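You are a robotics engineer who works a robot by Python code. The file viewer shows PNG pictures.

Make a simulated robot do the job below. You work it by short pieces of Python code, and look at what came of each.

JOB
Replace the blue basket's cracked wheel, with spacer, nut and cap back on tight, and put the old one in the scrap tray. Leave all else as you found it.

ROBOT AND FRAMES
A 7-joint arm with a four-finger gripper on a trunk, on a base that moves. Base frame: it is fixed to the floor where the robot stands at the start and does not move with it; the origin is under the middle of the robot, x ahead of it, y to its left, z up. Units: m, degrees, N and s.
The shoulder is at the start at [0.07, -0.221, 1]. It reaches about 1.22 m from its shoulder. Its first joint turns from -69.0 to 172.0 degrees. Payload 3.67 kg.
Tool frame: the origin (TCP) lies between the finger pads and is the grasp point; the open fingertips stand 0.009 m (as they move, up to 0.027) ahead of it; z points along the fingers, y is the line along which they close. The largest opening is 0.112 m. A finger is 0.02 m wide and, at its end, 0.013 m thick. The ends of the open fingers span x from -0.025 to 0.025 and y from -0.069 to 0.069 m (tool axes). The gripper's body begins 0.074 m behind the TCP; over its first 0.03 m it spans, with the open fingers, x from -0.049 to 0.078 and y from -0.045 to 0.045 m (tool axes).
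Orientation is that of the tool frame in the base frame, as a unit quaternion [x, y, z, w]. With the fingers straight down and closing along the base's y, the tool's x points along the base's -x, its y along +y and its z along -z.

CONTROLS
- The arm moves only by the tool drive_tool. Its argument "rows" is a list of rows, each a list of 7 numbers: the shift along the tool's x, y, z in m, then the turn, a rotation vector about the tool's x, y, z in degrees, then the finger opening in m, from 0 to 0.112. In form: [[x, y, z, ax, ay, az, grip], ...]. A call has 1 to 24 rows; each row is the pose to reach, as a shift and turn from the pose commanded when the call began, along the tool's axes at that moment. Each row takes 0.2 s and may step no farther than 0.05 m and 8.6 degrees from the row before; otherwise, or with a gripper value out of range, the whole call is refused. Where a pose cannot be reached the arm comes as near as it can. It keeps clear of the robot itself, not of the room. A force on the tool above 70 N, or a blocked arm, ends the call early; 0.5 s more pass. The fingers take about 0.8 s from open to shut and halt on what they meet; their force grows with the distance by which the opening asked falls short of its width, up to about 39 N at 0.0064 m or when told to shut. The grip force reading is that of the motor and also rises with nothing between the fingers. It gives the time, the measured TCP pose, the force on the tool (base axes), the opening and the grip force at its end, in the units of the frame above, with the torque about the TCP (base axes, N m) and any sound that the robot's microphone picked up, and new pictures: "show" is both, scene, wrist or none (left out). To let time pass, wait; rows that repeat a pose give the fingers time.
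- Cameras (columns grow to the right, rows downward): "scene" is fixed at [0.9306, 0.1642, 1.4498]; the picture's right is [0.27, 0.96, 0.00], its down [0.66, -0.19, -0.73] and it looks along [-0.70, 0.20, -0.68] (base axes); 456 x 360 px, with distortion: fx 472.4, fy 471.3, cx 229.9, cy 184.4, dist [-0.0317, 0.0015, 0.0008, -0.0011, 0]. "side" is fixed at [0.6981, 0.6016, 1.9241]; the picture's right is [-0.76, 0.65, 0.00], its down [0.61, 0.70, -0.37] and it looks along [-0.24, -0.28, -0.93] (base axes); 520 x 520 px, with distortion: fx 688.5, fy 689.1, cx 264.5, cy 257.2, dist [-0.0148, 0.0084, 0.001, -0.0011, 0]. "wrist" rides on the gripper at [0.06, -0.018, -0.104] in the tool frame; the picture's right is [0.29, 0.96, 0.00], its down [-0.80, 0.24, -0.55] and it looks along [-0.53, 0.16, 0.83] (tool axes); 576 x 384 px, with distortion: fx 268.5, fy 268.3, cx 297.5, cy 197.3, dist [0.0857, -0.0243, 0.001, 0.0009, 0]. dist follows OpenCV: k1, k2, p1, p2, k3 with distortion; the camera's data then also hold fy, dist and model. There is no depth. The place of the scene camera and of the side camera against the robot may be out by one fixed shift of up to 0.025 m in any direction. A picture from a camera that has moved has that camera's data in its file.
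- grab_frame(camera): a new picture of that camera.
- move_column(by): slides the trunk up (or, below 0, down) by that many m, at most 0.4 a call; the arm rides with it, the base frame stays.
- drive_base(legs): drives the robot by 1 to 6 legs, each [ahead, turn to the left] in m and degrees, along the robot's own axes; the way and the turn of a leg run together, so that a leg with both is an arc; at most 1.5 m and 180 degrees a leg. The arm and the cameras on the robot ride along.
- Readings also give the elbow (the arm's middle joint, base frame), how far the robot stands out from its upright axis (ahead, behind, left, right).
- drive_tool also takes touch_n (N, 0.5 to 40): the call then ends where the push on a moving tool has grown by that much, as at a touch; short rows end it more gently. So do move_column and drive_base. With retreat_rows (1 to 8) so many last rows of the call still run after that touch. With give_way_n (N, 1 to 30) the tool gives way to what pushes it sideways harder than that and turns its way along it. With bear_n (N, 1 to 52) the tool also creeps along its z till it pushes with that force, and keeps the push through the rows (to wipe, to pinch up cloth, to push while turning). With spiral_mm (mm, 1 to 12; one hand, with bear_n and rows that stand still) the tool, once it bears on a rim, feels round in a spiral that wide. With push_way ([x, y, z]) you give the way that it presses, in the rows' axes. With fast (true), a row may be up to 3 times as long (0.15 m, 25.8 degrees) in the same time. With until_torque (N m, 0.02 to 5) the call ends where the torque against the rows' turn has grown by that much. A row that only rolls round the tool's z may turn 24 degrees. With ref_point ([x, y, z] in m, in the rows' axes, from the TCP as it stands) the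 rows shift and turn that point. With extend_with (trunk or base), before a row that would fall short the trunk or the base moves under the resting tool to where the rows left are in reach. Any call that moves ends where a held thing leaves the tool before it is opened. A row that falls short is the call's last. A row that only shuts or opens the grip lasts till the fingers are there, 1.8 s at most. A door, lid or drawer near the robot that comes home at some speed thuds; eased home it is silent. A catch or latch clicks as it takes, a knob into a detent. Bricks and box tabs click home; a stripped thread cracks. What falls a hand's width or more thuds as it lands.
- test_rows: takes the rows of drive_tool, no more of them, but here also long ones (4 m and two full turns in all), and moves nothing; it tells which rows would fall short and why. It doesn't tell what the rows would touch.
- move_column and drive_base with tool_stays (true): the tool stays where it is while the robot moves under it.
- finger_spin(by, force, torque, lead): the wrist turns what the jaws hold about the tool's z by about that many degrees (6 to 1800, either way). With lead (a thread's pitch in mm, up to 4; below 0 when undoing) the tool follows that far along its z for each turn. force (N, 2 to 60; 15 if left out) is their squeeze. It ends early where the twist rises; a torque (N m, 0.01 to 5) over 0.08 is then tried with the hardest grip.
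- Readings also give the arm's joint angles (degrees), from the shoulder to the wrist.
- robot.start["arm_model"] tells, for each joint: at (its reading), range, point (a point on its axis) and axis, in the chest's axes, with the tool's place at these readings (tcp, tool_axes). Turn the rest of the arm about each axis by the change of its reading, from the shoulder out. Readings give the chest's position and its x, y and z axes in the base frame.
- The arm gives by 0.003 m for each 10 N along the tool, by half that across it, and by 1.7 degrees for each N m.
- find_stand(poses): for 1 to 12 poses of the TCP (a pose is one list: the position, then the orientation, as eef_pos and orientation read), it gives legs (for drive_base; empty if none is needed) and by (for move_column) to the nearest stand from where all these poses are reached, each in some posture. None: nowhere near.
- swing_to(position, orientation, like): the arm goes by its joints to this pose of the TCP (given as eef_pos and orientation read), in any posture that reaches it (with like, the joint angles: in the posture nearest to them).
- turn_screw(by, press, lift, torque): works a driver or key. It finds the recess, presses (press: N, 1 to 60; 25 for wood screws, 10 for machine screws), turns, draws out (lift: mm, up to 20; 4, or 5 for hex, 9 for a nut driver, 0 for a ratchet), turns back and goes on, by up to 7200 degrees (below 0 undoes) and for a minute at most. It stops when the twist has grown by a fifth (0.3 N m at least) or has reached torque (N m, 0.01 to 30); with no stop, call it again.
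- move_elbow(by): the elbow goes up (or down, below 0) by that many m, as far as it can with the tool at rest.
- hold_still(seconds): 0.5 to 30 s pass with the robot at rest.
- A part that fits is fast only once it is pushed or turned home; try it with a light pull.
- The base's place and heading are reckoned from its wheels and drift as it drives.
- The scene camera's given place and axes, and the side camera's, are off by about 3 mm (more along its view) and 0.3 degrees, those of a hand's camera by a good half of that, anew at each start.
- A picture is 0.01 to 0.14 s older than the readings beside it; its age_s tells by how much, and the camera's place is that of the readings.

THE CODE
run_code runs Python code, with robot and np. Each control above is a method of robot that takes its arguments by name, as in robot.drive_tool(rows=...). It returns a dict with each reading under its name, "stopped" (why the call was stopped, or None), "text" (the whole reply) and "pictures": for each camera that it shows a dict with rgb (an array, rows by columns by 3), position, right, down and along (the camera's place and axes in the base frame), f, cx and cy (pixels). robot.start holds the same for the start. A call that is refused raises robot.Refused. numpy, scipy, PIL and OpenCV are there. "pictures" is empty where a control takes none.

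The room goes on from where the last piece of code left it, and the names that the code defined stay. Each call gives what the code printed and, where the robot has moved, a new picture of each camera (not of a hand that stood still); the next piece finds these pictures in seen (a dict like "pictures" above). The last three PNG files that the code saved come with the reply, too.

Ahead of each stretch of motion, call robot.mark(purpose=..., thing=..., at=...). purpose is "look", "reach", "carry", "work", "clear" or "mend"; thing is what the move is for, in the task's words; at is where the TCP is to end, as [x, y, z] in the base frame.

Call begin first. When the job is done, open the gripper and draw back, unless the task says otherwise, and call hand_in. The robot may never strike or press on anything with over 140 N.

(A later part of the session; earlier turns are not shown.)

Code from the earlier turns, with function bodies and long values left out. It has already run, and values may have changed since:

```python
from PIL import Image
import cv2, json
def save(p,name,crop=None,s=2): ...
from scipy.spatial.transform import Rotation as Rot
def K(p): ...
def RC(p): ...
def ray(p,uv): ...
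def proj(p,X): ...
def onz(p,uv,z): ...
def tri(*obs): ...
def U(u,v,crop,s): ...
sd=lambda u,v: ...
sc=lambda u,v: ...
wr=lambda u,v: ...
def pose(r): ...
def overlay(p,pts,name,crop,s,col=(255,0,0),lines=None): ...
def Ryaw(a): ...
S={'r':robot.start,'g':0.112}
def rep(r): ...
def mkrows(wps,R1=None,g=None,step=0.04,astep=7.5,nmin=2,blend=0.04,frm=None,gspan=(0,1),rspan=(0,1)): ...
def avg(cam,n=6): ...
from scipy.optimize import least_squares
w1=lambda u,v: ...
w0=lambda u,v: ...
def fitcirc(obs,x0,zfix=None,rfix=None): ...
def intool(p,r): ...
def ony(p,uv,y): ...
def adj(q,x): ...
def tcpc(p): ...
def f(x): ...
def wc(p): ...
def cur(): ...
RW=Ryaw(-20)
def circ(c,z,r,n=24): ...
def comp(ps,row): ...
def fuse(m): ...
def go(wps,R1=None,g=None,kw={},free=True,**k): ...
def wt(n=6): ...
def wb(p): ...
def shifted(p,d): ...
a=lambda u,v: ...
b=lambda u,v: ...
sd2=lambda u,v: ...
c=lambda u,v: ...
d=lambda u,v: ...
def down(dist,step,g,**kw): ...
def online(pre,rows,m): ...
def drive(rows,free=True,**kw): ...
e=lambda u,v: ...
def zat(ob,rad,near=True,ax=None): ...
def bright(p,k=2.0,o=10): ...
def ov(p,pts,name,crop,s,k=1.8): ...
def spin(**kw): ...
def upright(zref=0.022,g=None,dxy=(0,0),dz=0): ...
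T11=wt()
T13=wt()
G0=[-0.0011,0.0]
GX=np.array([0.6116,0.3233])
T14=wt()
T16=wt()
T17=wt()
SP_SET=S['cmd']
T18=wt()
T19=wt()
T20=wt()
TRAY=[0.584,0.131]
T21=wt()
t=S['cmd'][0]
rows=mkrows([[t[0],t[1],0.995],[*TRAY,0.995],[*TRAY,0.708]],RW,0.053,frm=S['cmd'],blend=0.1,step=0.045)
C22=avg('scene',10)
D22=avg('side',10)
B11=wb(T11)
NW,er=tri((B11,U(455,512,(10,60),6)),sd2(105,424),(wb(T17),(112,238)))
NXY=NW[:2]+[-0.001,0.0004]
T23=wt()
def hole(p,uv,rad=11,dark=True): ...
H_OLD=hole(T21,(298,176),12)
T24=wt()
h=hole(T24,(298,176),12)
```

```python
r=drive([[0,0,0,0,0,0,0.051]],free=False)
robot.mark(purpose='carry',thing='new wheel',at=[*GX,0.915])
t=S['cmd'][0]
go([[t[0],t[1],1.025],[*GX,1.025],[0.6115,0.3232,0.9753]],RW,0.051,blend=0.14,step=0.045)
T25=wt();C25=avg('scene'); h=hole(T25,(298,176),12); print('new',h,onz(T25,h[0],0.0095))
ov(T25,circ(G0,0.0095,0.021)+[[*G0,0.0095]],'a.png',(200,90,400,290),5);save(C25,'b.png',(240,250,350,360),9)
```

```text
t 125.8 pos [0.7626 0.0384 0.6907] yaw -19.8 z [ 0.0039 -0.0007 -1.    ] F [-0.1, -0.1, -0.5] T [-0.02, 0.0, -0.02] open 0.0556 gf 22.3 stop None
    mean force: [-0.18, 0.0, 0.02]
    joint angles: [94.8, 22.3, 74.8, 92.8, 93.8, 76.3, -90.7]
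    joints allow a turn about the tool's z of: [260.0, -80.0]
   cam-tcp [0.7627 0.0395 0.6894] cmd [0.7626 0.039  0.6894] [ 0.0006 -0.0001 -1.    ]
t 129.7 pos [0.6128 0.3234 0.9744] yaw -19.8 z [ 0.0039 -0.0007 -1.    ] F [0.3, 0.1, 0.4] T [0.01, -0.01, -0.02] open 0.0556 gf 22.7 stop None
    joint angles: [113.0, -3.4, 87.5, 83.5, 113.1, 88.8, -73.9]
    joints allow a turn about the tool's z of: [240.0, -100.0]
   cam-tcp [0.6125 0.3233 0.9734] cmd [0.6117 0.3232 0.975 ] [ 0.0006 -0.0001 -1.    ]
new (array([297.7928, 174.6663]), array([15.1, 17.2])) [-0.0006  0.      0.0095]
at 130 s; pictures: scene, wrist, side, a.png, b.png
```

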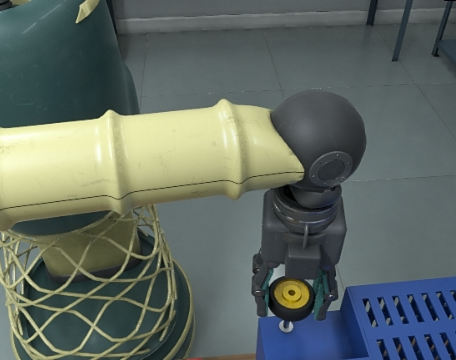

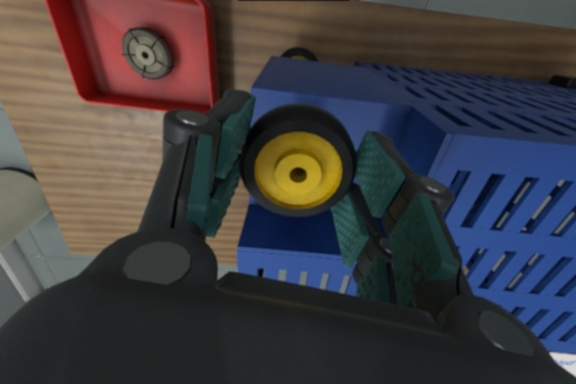

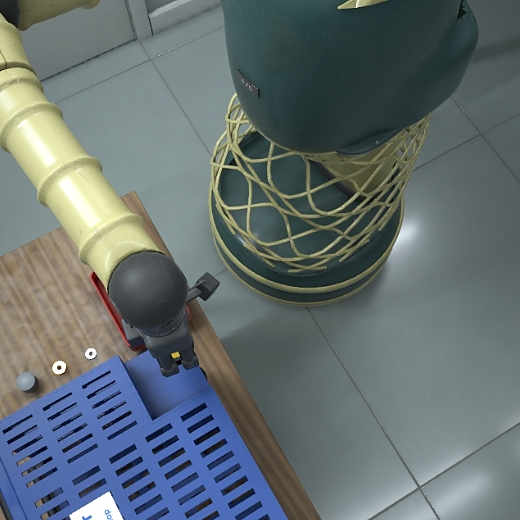

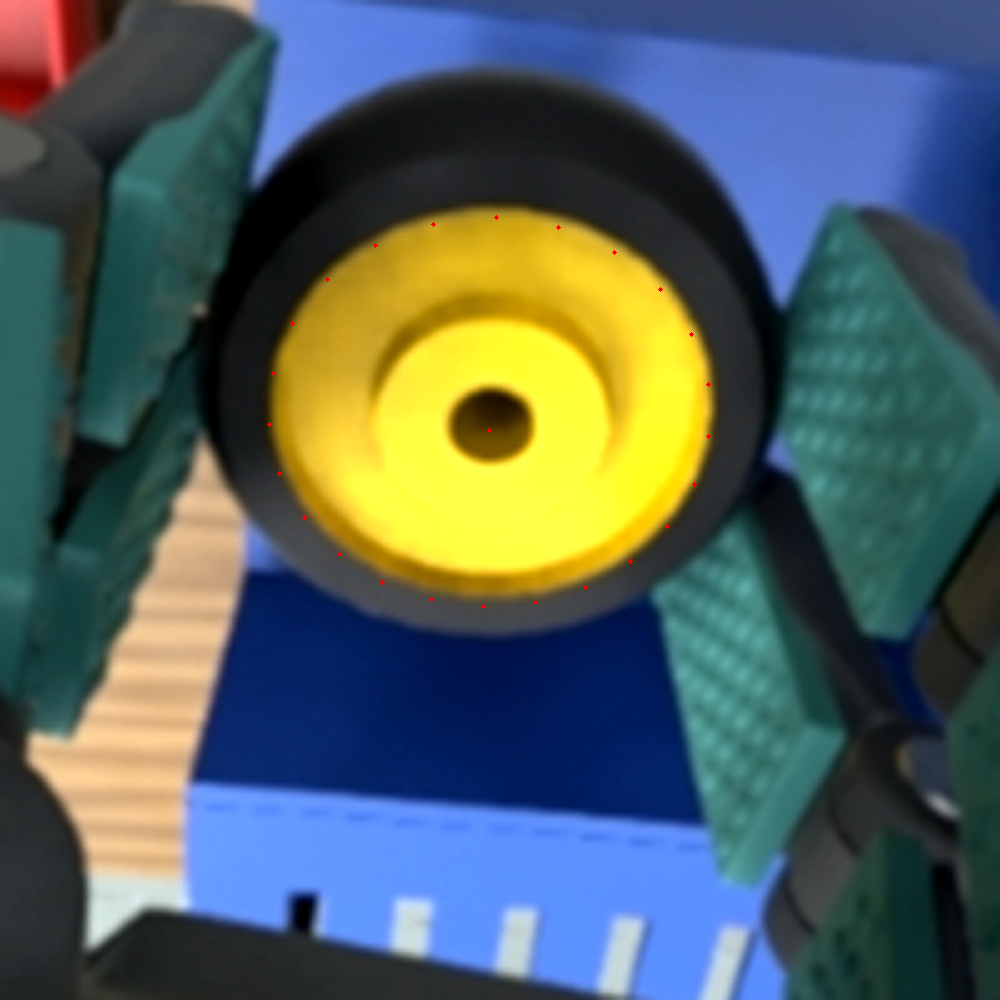

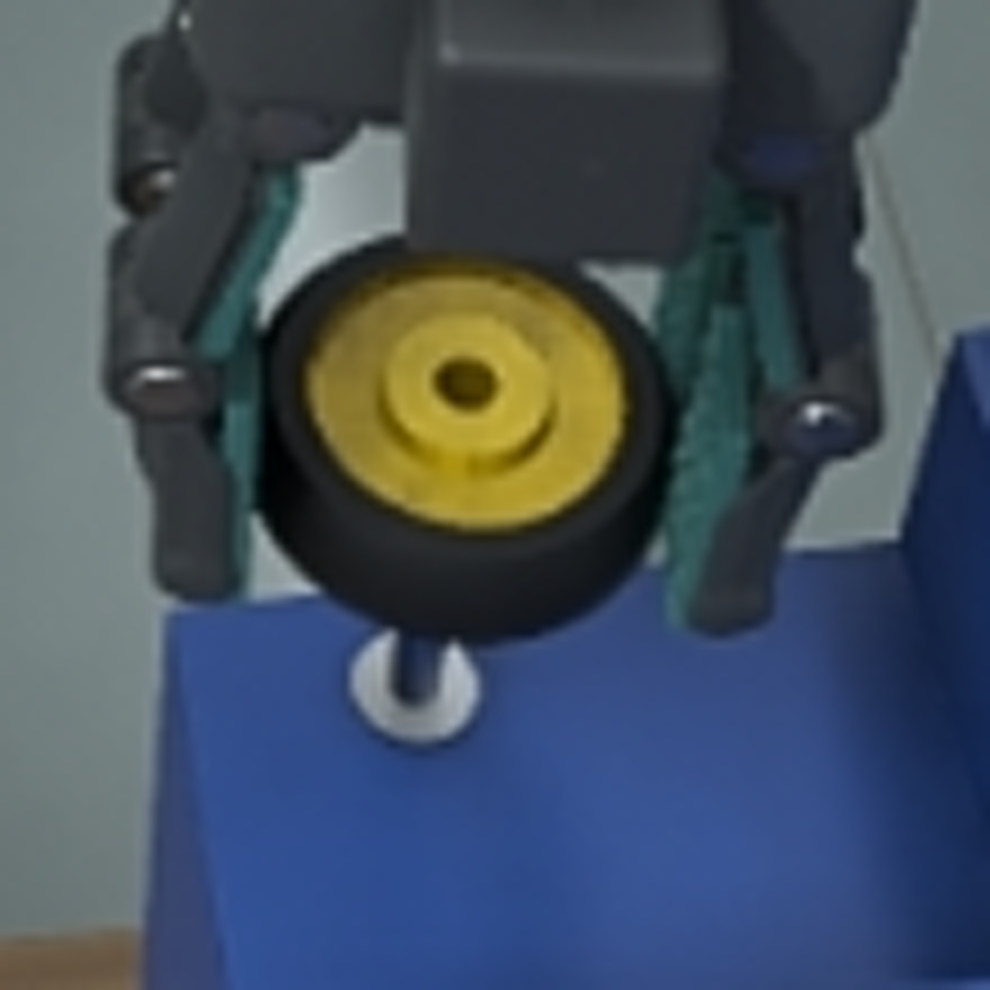

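```python
def gray(p): 
    g=p['rgb'].astype(np.float32).mean(2); g=np.log(g+8); g=g-cv2.GaussianBlur(g,(0,0),8); return np.clip(128+g*200,0,255).astype(np.uint8)
def odo(ref,curp,dbg=None):
    Br,Bc=wb(ref),wb(curp); g0,g1=gray(ref),gray(curp)
    X=[]
    for poly,z in(([(232,258),(318,262),(322,284),(234,268)],0.9357),([(452,140),(572,148),(572,335),(520,300),(470,280),(440,215)],0.9357)):
        m=np.zeros_like(g0); cv2.fillPoly(m,[np.array(poly,np.int32)],255)
        f=cv2.goodFeaturesToTrack(g0,40,0.05,6,mask=m)
        X+=[(onz(Br,u,z),u) for u in f[:,0]]
    for u,z in(((214,116),0.70),((80,105),0.70),((271,62),0.70),((357,67),0.657),((64,259),0.656)): X.append((onz(Br,u,z),np.array(u,np.float32)))
    P3=np.array([x for x,_ in X]); u0=np.array([u for _,u in X],np.float32)
    ug=proj(Bc,P3).astype(np.float32)
    u1,st,err=cv2.calcOpticalFlowPyrLK(g0,g1,u0[:,None],ug[:,None].copy(),winSize=(11,11),maxLevel=1,flags=cv2.OPTFLOW_USE_INITIAL_FLOW)
    u1=u1[:,0]; ok=(st[:,0]==1)&(np.linalg.norm(u1-ug,axis=1)<8)
    def mk(x):
        q=dict(curp); t,R=curp['cmd']; q['cmd']=(t+x[:3],Rot.from_rotvec(x[3:])*R); return q
    s=least_squares(lambda x:np.r_[((proj(wb(mk(x)),P3[ok])-u1[ok])/.25).ravel(),x[:3]/.005,x[3:]/.01],np.zeros(6),loss='cauchy',x_scale=.001)
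    print('  odo n',ok.sum(),'med res px',np.median(np.abs(s.fun[:-6]))*.25,'dt',s.x[:3],'dr',np.degrees(s.x[3:]))
    return mk(s.x)['cmd']
tip13=U(499,665,(235,75),8); tip14=U(501,675,(235,95),8); tip19=U(493,570,(200,90),5)
def withcmd(p,c): q=dict(p); q['cmd']=c; return q
c14=odo(T13,T14); c19=odo(T13,T19)
print(tri((wb(T13),tip13),(wb(withcmd(T14,c14)),tip14),(wb(withcmd(T19,c19)),tip19)))
TIP=onz(wb(T13),tip13,0.929); print(TIP)
for nm,T in(('T14',T14),('T16',T16),('T20',T20),('T21',T21),('T25',T25)):
    t,R=odo(T13,T); print(nm,'tip in tool',R.inv().apply(TIP-t),'z axis',R.apply([0,0,1]))
```

```text
odo n 27 med res px 0.37611731091710965 dt [0.0011 0.0002 0.    ] dr [0.0377 0.0704 0.103 ]
  odo n 20 med res px 0.4834831087015061 dt [ 0.0012  0.0001 -0.0007] dr [0.0837 0.0935 0.0261]
(array([0.6134, 0.3231, 0.9285]), [0.0002, 0.0001, 0.0002])
[0.6131 0.323  0.929 ]
  odo n 27 med res px 0.37611731091710965 dt [0.0011 0.0002 0.    ] dr [0.0377 0.0704 0.103 ]
T14 tip in tool [-0.0006 -0.0004  0.0055] z axis [-0.0016  0.0006 -1.    ]
  odo n 32 med res px 0.22538751847500293 dt [ 0.0006 -0.0002 -0.0016] dr [ 0.0886 -0.1065 -0.0223]
T16 tip in tool [-0.0008  0.0003  0.0369] z axis [ 0.0016  0.0017 -1.    ]
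  odo n 18 med res px 0.22256457832313004 dt [ 0.0009 -0.     -0.    ] dr [0.1122 0.0696 0.0273]
T20 tip in tool [-0.0009  0.0001 -0.014 ] z axis [-0.0018  0.0024 -1.    ]
  odo n 38 med res px 0.35402293207906155 dt [ 0.0013 -0.0009 -0.    ] dr [ 0.1529 -0.066  -0.0794]
T21 tip in tool [-0.0002  0.0007  0.0462] z axis [ 0.0003  0.0034 -1.    ]
  odo n 34 med res px 0.2658843712102765 dt [ 0.0013  0.0002 -0.0022] dr [ 0.093  -0.221  -0.0059]
T25 tip in tool [-0.0001 -0.0006  0.0438] z axis [ 0.0045  0.0015 -1.    ]
at 130 s; pictures: none, as the robot has not moved
```

```python
def slide(dxy,dist,step,g,tilt=(0,0),**kw):
    n=int(np.ceil(dist/step)); rows=[]
    for i in range(n):
        k=min(1,(i+1)/2); z=dist*(i+1)/n
        rows.append([dxy[0]*k+tilt[0]*z,dxy[1]*k+tilt[1]*z,z,0,0,0,g])
    return drive(rows,**kw)
r=slide((0.0007,-0.0007),0.063,0.003,0.051,tilt=(0.002,-0.001),touch_n=5)
T26=wt();C26=avg('scene')
ov(T26,circ(G0,0.0095,0.021),'a.png',(200,90,400,290),5);save(C26,'b.png',(240,250,350,360),9)
```

```text
t 132.7 pos [0.6107 0.323  0.9457] yaw -19.8 z [ 0.0039 -0.0007 -1.    ] F [-0.4, 1.0, 0.3] T [0.02, -0.01, -0.02] open 0.0556 gf 21.9 stop stopped in row 12: the force on the tool changed by as much as was asked; the commanded pose now lies on the row's line, as far along as the tool got
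    joint angles: [111.5, -3.3, 86.2, 84.9, 111.8, 87.0, -73.1]
    joints allow a turn about the tool's z of: [230.0, -100.0]
    stopped in row 12: the force on the tool changed by as much as was asked; the commanded pose now lies on the row's line, as far along as the tool got
   cam-tcp [0.6127 0.3237 0.9452] cmd [0.6108 0.3228 0.9455] [ 0.0006 -0.0001 -1.    ]
at 133 s; pictures: scene, wrist, side, a.png, b.png
```

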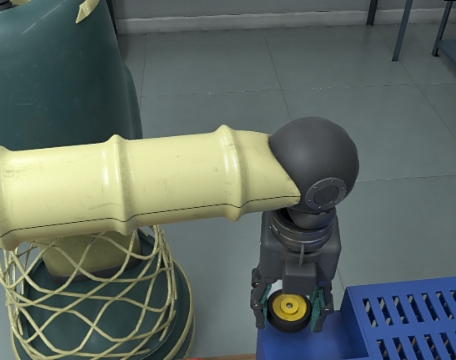

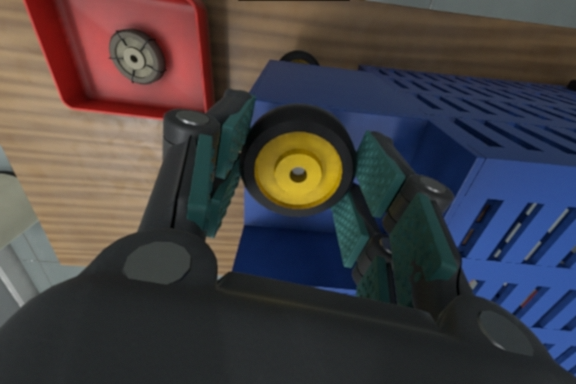

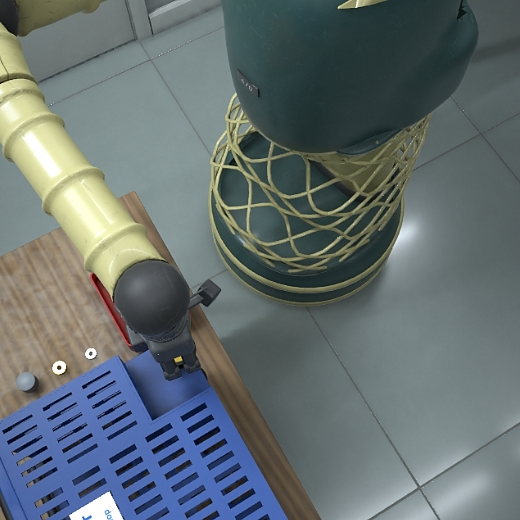

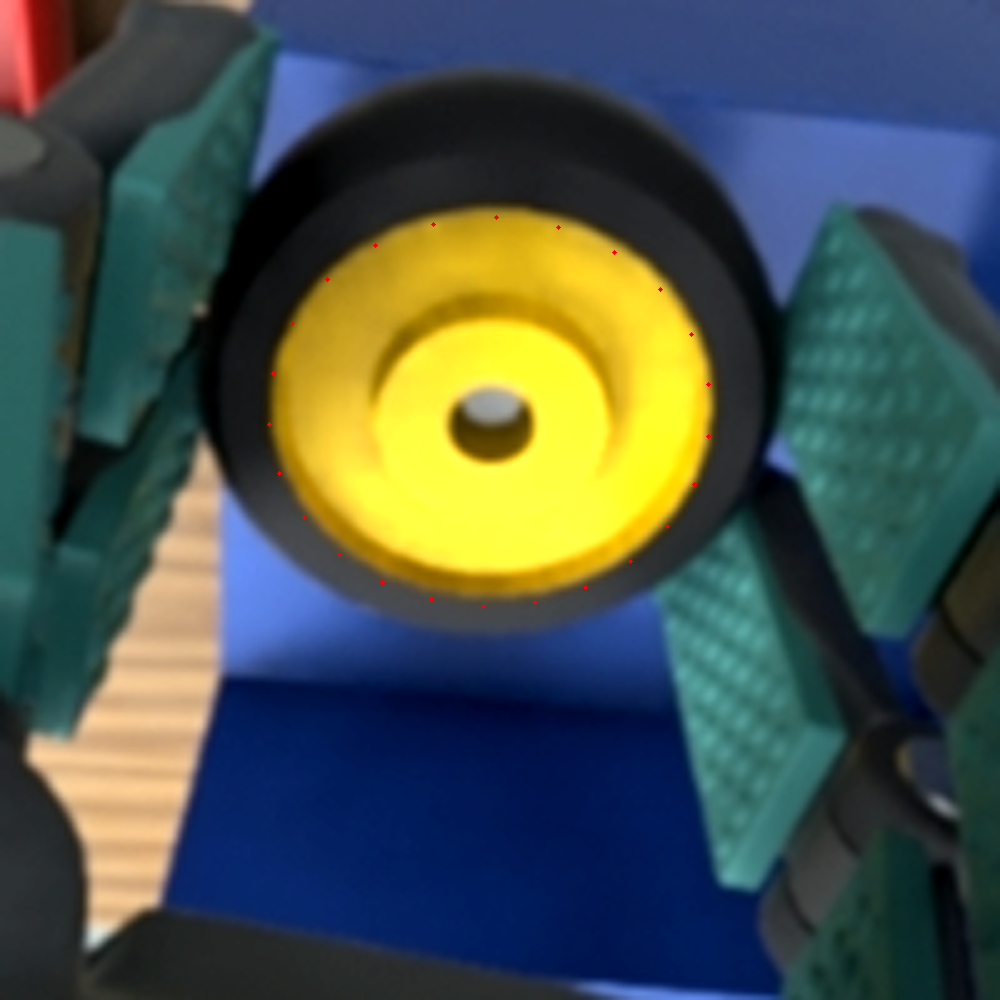

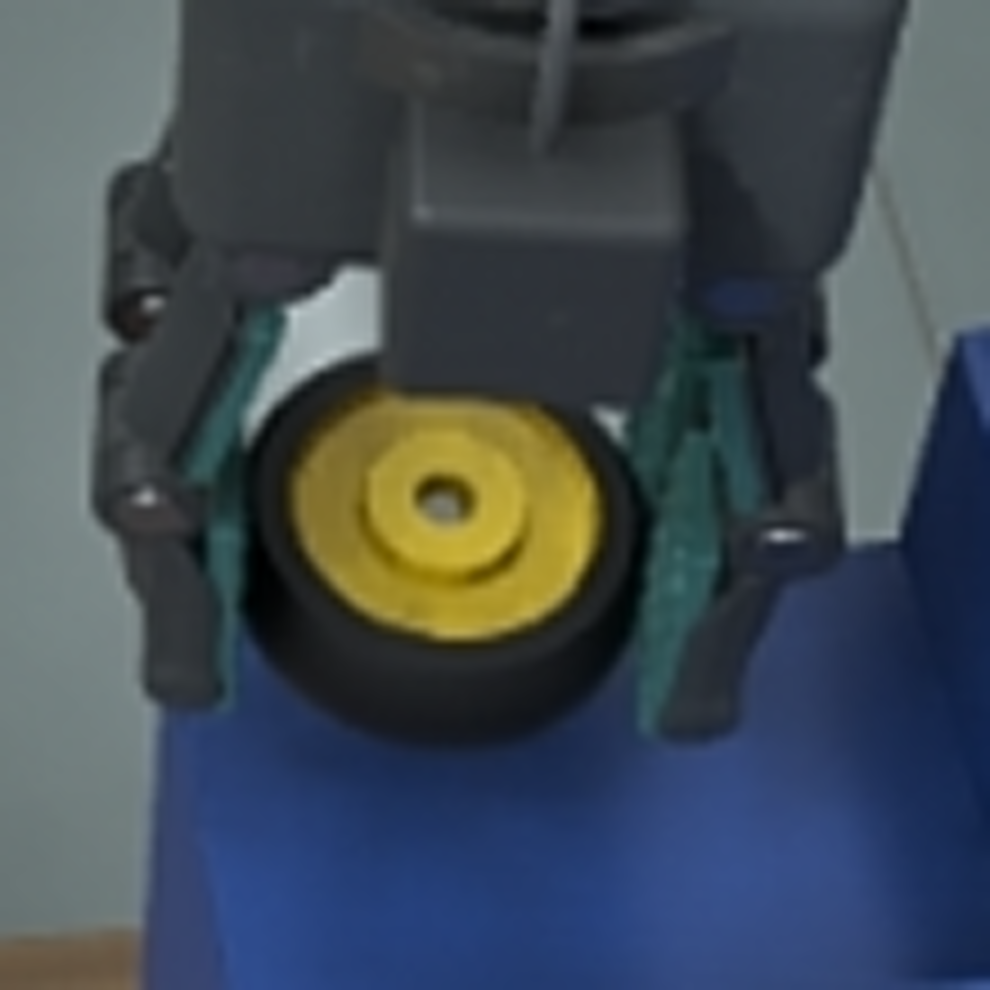

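```python
r=down(0.033,0.003,0.051,touch_n=9)
T27=wt();C27=avg('scene')
ov(T27,circ(G0,0.0095,0.021)+[[*G0,0.915-0.9285]],'a.png',(200,90,400,290),5);save(C27,'b.png',(240,250,350,360),9)
t,R=odo(T13,T27); print('tip in tool',R.inv().apply(TIP-t),'z axis',R.apply([0,0,1]))
```

```text
t 133.8 pos [0.6105 0.3231 0.9452] yaw -19.8 z [ 0.0046  0.0033 -1.    ] F [-0.9, -1.1, -0.1] T [-0.01, -0.02, -0.01] open 0.0556 gf 23.0 stop stopped in row 3: the force on the tool changed by as much as was asked; the commanded pose now lies on the row's line, as far along as the tool got
    joint angles: [111.6, -3.3, 86.2, 85.1, 111.7, 86.8, -73.0]
    joints allow a turn about the tool's z of: [230.0, -100.0]
    stopped in row 3: the force on the tool changed by as much as was asked; the commanded pose now lies on the row's line, as far along as the tool got
   cam-tcp [0.6121 0.3239 0.944 ] cmd [0.6108 0.3228 0.9446] [ 0.0006 -0.0001 -1.    ]
  odo n 31 med res px 0.44112173748891337 dt [ 0.0017  0.0003 -0.0007] dr [ 0.2877 -0.2409  0.145 ]
tip in tool [-0.0006  0.      0.0149] z axis [ 0.0048  0.0049 -1.    ]
at 134 s; pictures: scene, wrist, side, a.png, b.png
```

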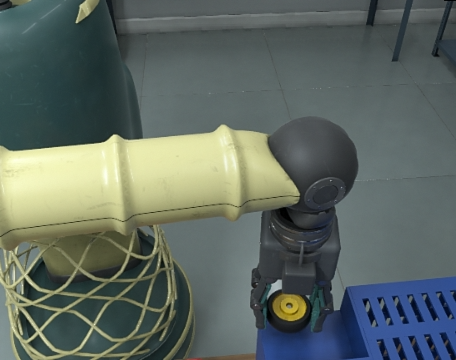

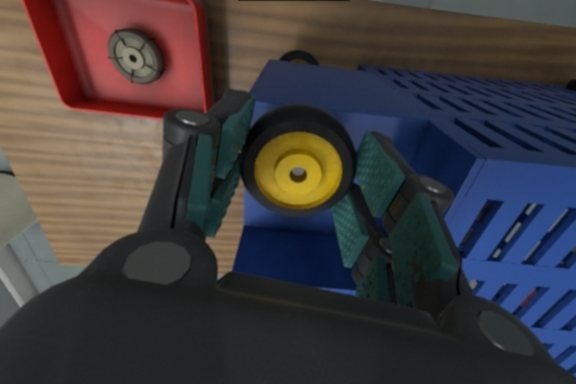

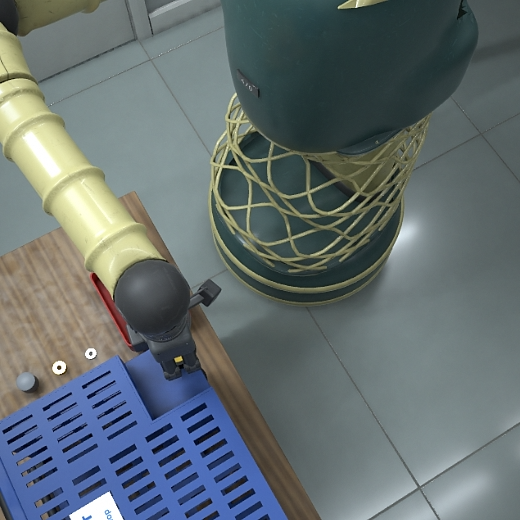

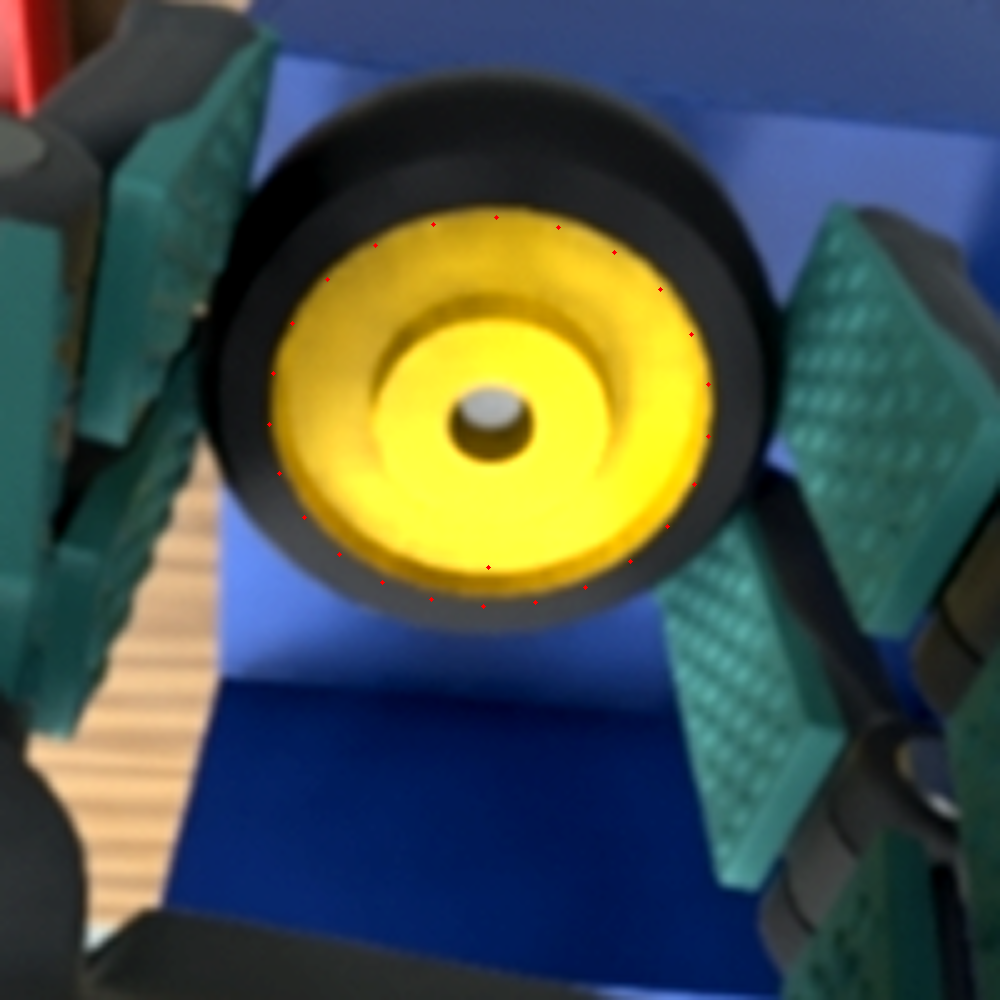

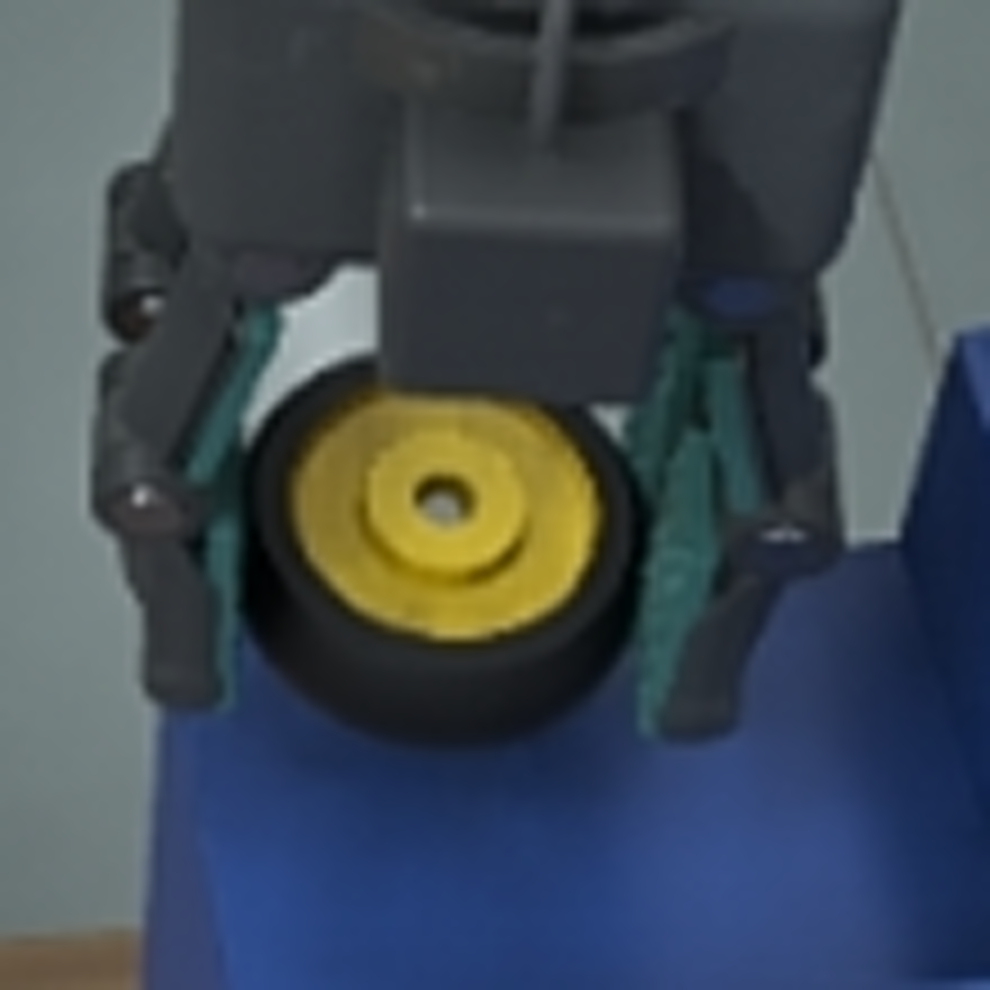

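```python
T27=wt(16)
def zoom(p,crop,s): return cv2.resize(bright(p,1.8)[crop[1]:crop[3],crop[0]:crop[2]],None,fx=s,fy=s,interpolation=cv2.INTER_CUBIC)
Image.fromarray(np.hstack([zoom(T26,(283,160,313,190),16),zoom(T27,(283,160,313,190),16)])).save('a.png')
Image.fromarray(np.hstack([zoom(T19,(278,160,318,220),14),zoom(T14,(278,140,318,200),14)])).save('b.png')
for z in(0.0145,0.015,0.0155): print(z,onz(T27,U(491,428,(200,90),5),z))
print(onz(T27,(297.8,174.67),0.0102))
print([onz(T14,U(*q,(235,95),8),0.0057) for q in((448,675),(555,675),(501,626),(501,725))])
```

```text
0.0145 [-0.0035  0.0009  0.0145]
0.015 [-0.0038  0.001   0.015 ]
0.0155 [-0.004   0.0011  0.0155]
[-0.0009  0.0002  0.0102]
[array([-0.0017, -0.0031,  0.0057]), array([0.0001, 0.0028, 0.0057]), array([ 0.0023, -0.0011,  0.0057]), array([-0.0041,  0.0008,  0.0057])]
at 134 s; pictures: a.png, b.png
```

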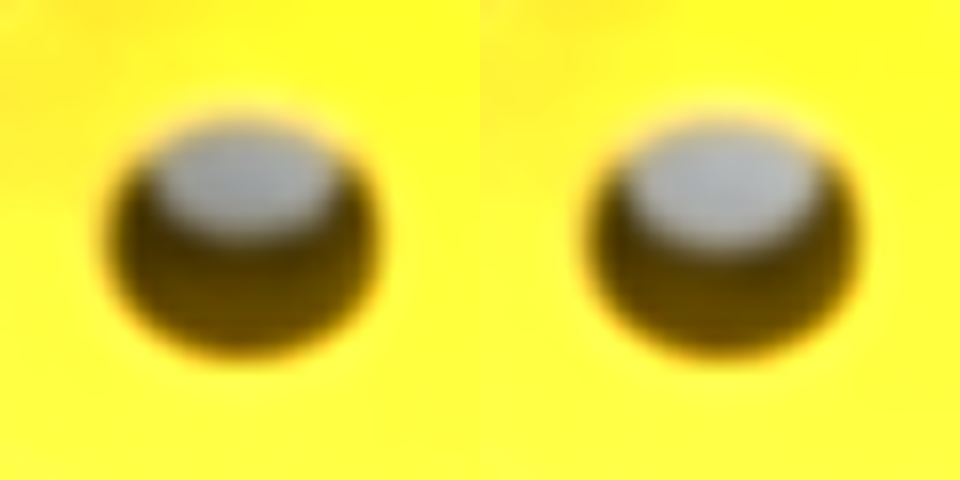

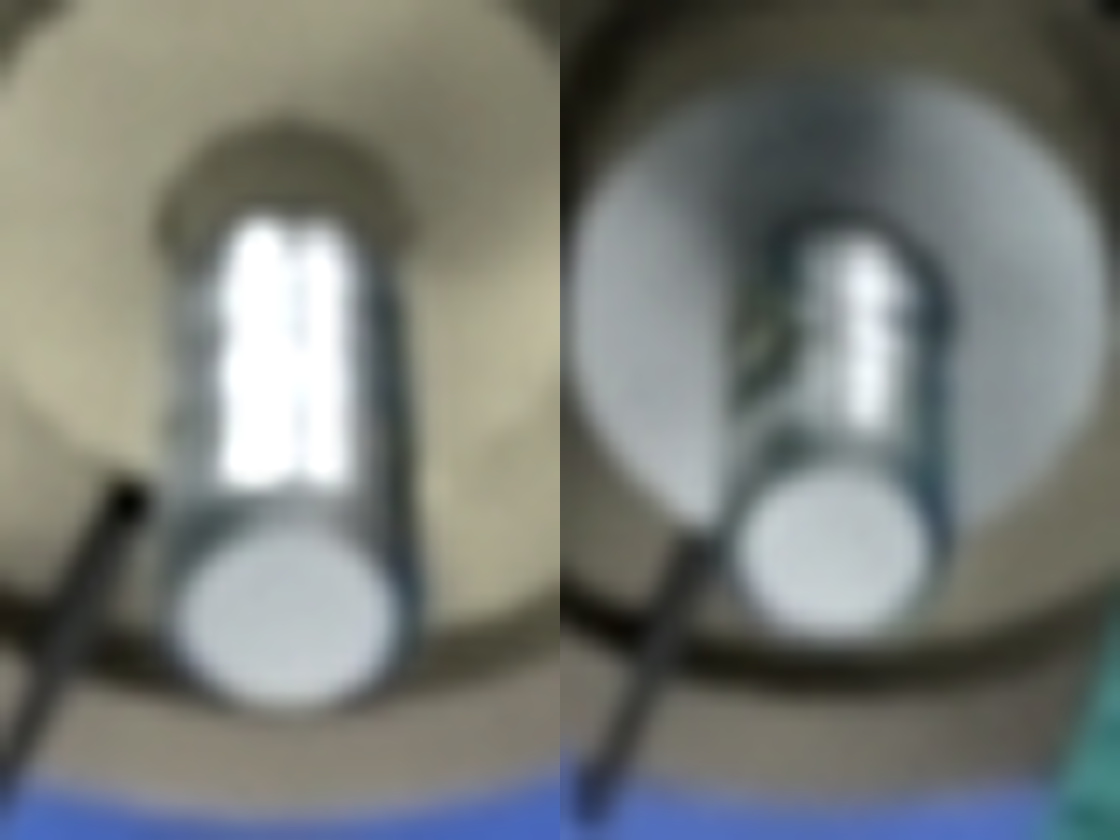

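```python
robot.mark(purpose='work',thing='new wheel',at=[*GX,0.915])
r=drive([[0,0,0,0,0,0,0.051]]*3,bear_n=9,spiral_mm=1.5)
T28=wt();C28=avg('scene')
ov(T28,circ(G0,0.0095,0.021)+[[*G0,0.915-0.9285]],'a.png',(200,90,400,290),5);save(C28,'b.png',(240,250,350,360),9)
```

```text
t 152.6 pos [0.6106 0.3221 0.9179] yaw -20.3 z [ 0.0053  0.0072 -1.    ] F [1.6, 4.3, 8.8] T [0.14, -0.09, -0.05] open 0.0556 gf 22.2 stop None
    mean force: [-0.14, 0.64, 6.64]
    joint angles: [110.0, -3.1, 84.9, 86.3, 110.2, 85.0, -72.0]
    joints allow a turn about the tool's z of: [240.0, -100.0]
    the tool went since the first touch: [0.0001, -0.0005, 0.0]
   cam-tcp [0.6114 0.3227 0.9159] cmd [0.611  0.3224 0.9169] [ 0.0055  0.0063 -1.    ]
at 153 s; pictures: scene, wrist, side, a.png, b.png
```

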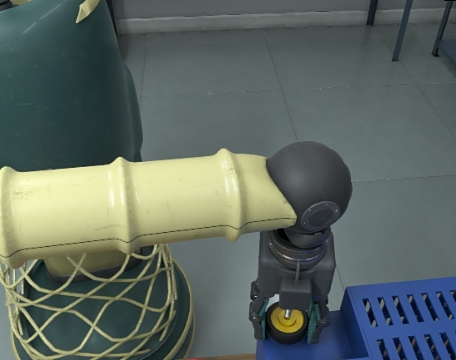

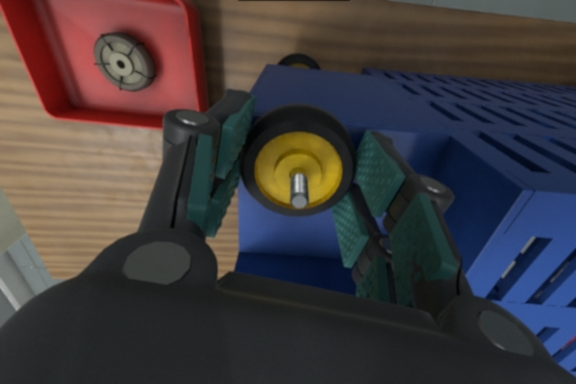

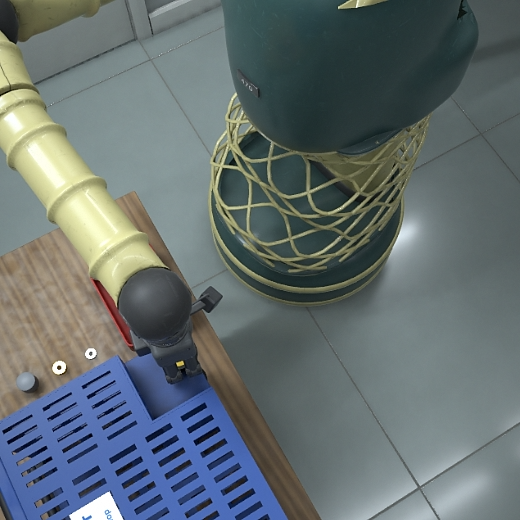

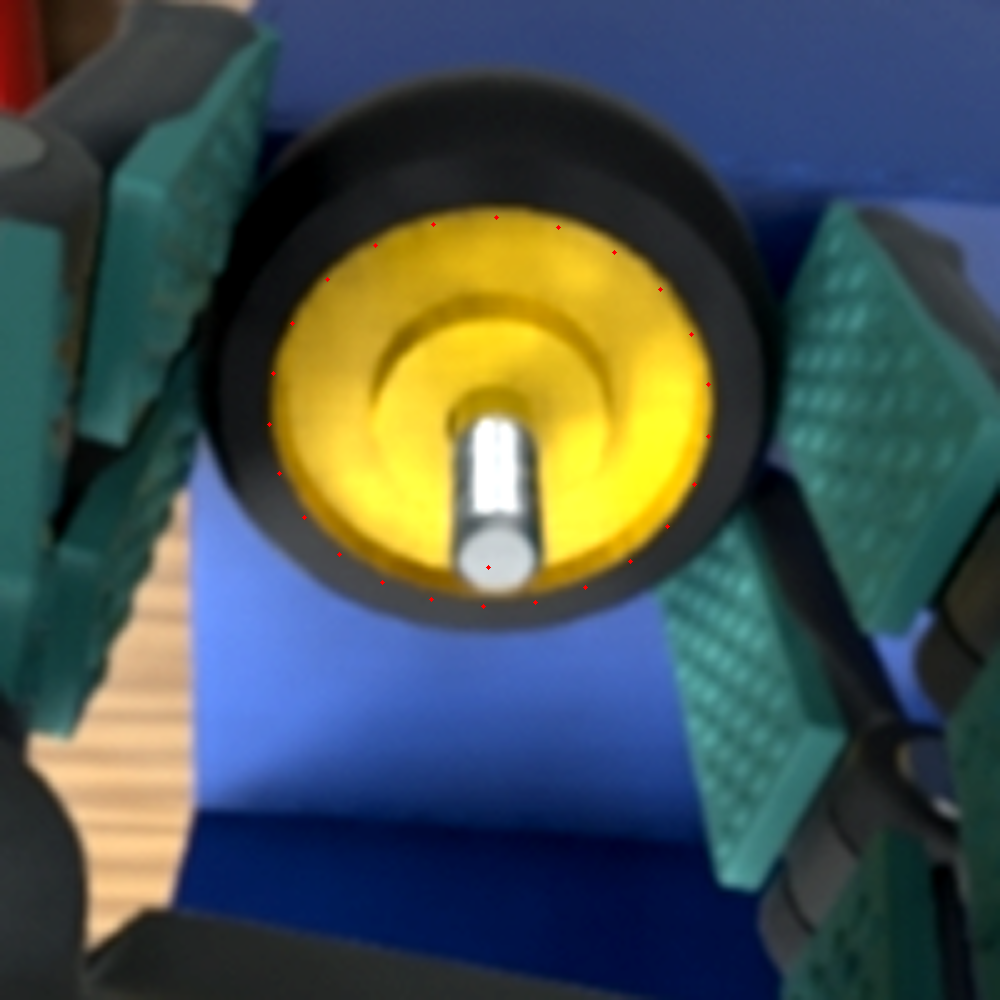

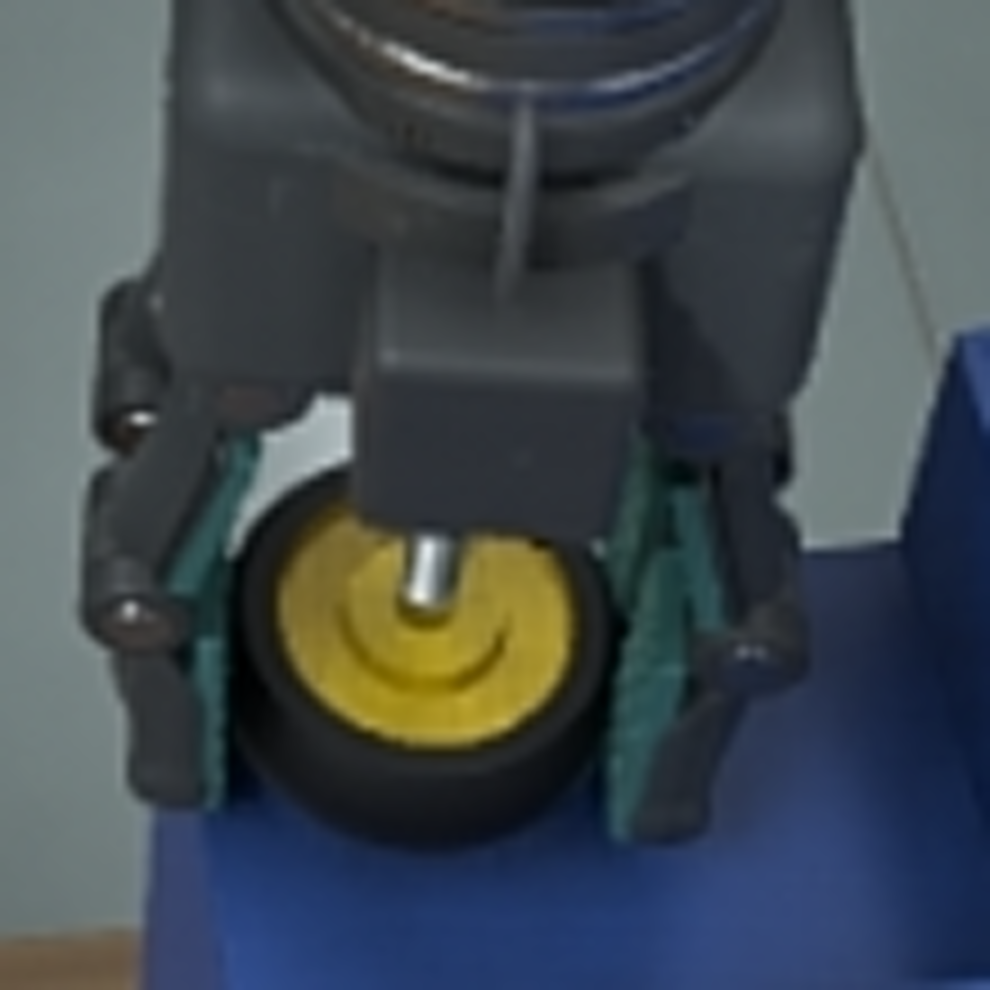

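```python
robot.mark(purpose='clear',thing='new wheel',at=[*GX,0.98])
r=drive([[0,0,-0.002,0,0,0,0.072]],free=False)
c_=cur(); S['cmd']=((pose(r)[0]+c_[0])/2,c_[1]); S['n']=2
robot.mark(purpose='reach',thing='spacer',at=list(SP_SET[0]))
t=S['cmd'][0]
go([[t[0],t[1],1.02],[*SP_SET[0][:2],1.02],[*SP_SET[0][:2],0.705]],RW,0.032,blend=0.09,step=0.045,gspan=(0.25,0.75))
T29=wt();C29=avg('scene',10)
ov(T29,circ(G0,0.0235+0.019,0.0101),'a.png',(235,75,365,205),8); save(C29,'b.png',(255,280,330,355),13)
h=hole(T29,proj(T29,[*G0,0.0425])[0],10); print(h,onz(T29,h[0],0.0425))
print('ref',hole(T18,(298,161),10),hole(T17,(298,162),10))
```

```text
t 153.3 pos [0.6116 0.3211 0.9175] yaw -20.1 z [ 0.0007  0.0039 -1.    ] F [-0.8, -0.3, 0.5] T [0.01, 0.01, 0.02] open 0.0717 gf 0.1 stop None
    joint angles: [110.1, -3.2, 84.8, 86.3, 110.3, 85.2, -72.0]
    joints allow a turn about the tool's z of: [240.0, -100.0]
   cam-tcp [0.6113 0.3225 0.9158] cmd [0.611  0.3224 0.9189] [ 0.0055  0.0063 -1.    ]
t 156.8 pos [0.7184 0.1507 0.7027] yaw -20.0 z [ 0.0003  0.002  -1.    ] F [-0.4, -0.2, 0.3] T [0.02, -0.03, -0.01] open 0.0321 gf 0.0 stop None
    joint angles: [96.6, 12.1, 74.4, 91.5, 96.2, 75.8, -82.1]
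    joints allow a turn about the tool's z of: [290.0, -90.0]
   cam-tcp [0.7192 0.1523 0.7021] cmd [0.7194 0.1518 0.7037] [ 0.0006  0.0002 -1.    ]
(array([298.6183, 151.5924]), array([13.1, 14.1])) [-0.0031  0.0013  0.0425]
ref (array([297.7505, 161.2498]), array([14.3, 15.6])) (array([297.8328, 162.0459]), array([14.4, 15.8]))
at 157 s; pictures: scene, wrist, side, a.png, b.png
```

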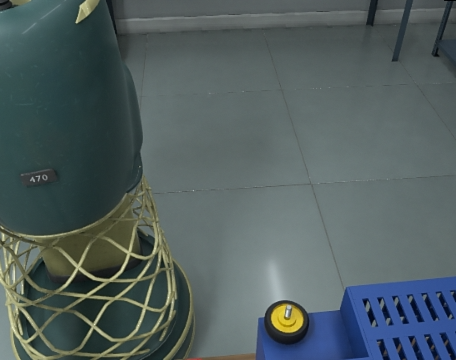

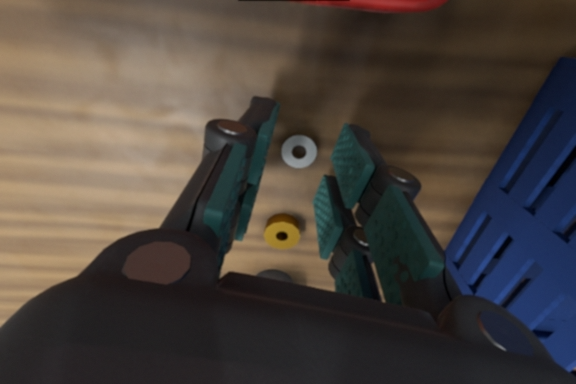

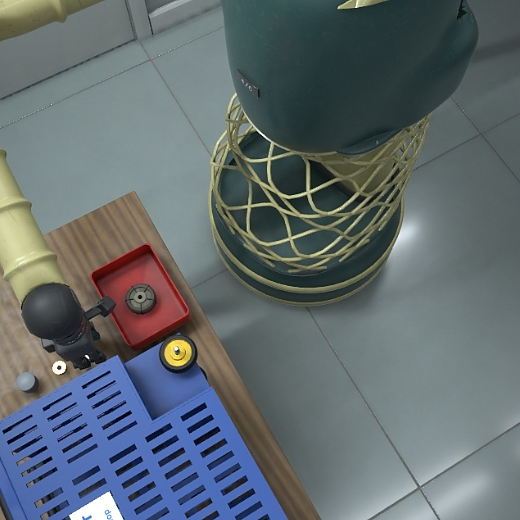

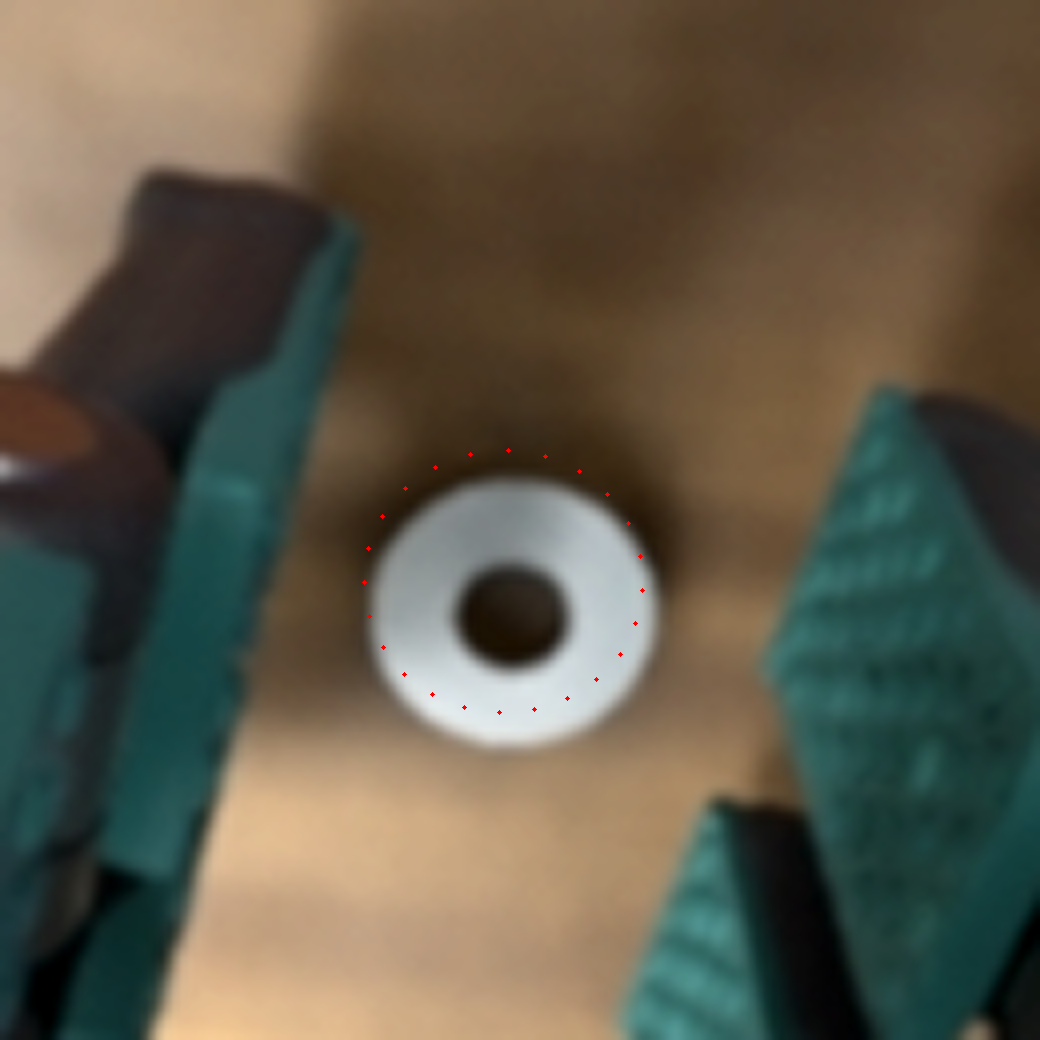

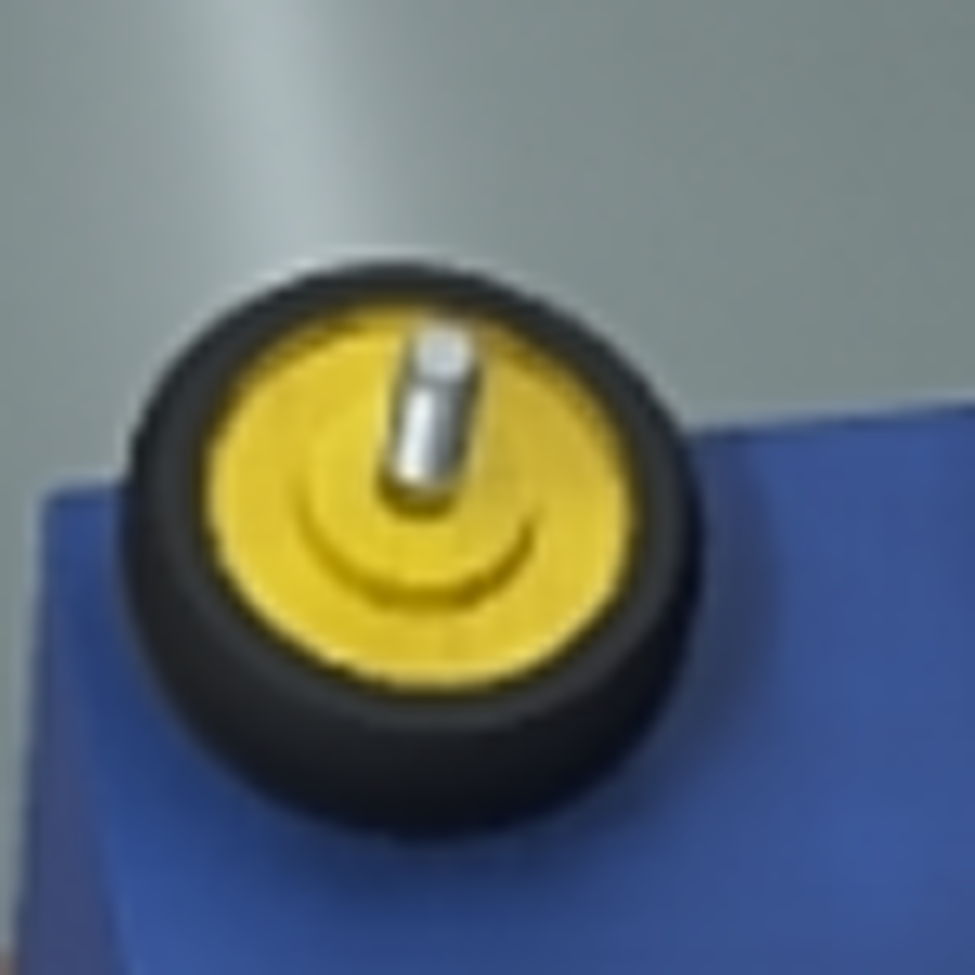

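```python
S['cmd']=(np.array([*S['cmd'][0][:2],0.7025]),S['cmd'][1])
dv=onz(T29,h[0],0.040)-onz(T18,(297.75,161.25),0.0235); print(dv)
r=slide(dv[:2],0.0155,0.004,0.029)
T30=wt(); h=hole(T30,(298,161),10); print(h)
assert np.linalg.norm(h[0]-[297.75,161])<3
r=drive([[0,0,0,0,0,0,0.0125]],free=False)
T31=wt(); print(hole(T31,(298,161),10))
ov(T31,circ(G0,0.0235,0.0101),'a.png',(235,95,365,225),8)
```

```text
[-0.0017  0.001   0.0165]
t 158.0 pos [0.7208 0.1521 0.6894] yaw -20.0 z [ 0.0003  0.002  -1.    ] F [0.6, 0.0, -0.1] T [-0.01, 0.0, 0.0] open 0.0292 gf 0.1 stop None
    joint angles: [95.7, 11.8, 73.7, 90.9, 95.5, 75.0, -82.3]
    joints allow a turn about the tool's z of: [290.0, -90.0]
   cam-tcp [0.7213 0.1524 0.6867] cmd [0.7213 0.1522 0.6874] [ 0.0007  0.0004 -1.    ]
(array([297.9913, 157.0331]), array([14.3, 15.7]))
Traceback (most recent call last):
  File "code40", line 6, in <module>
    assert np.linalg.norm(h[0]-[297.75,161])<3
           ^^^^^^^^^^^^^^^^^^^^^^^^^^^^^^^^^^^
AssertionError
at 158 s; pictures: scene, wrist, side
```

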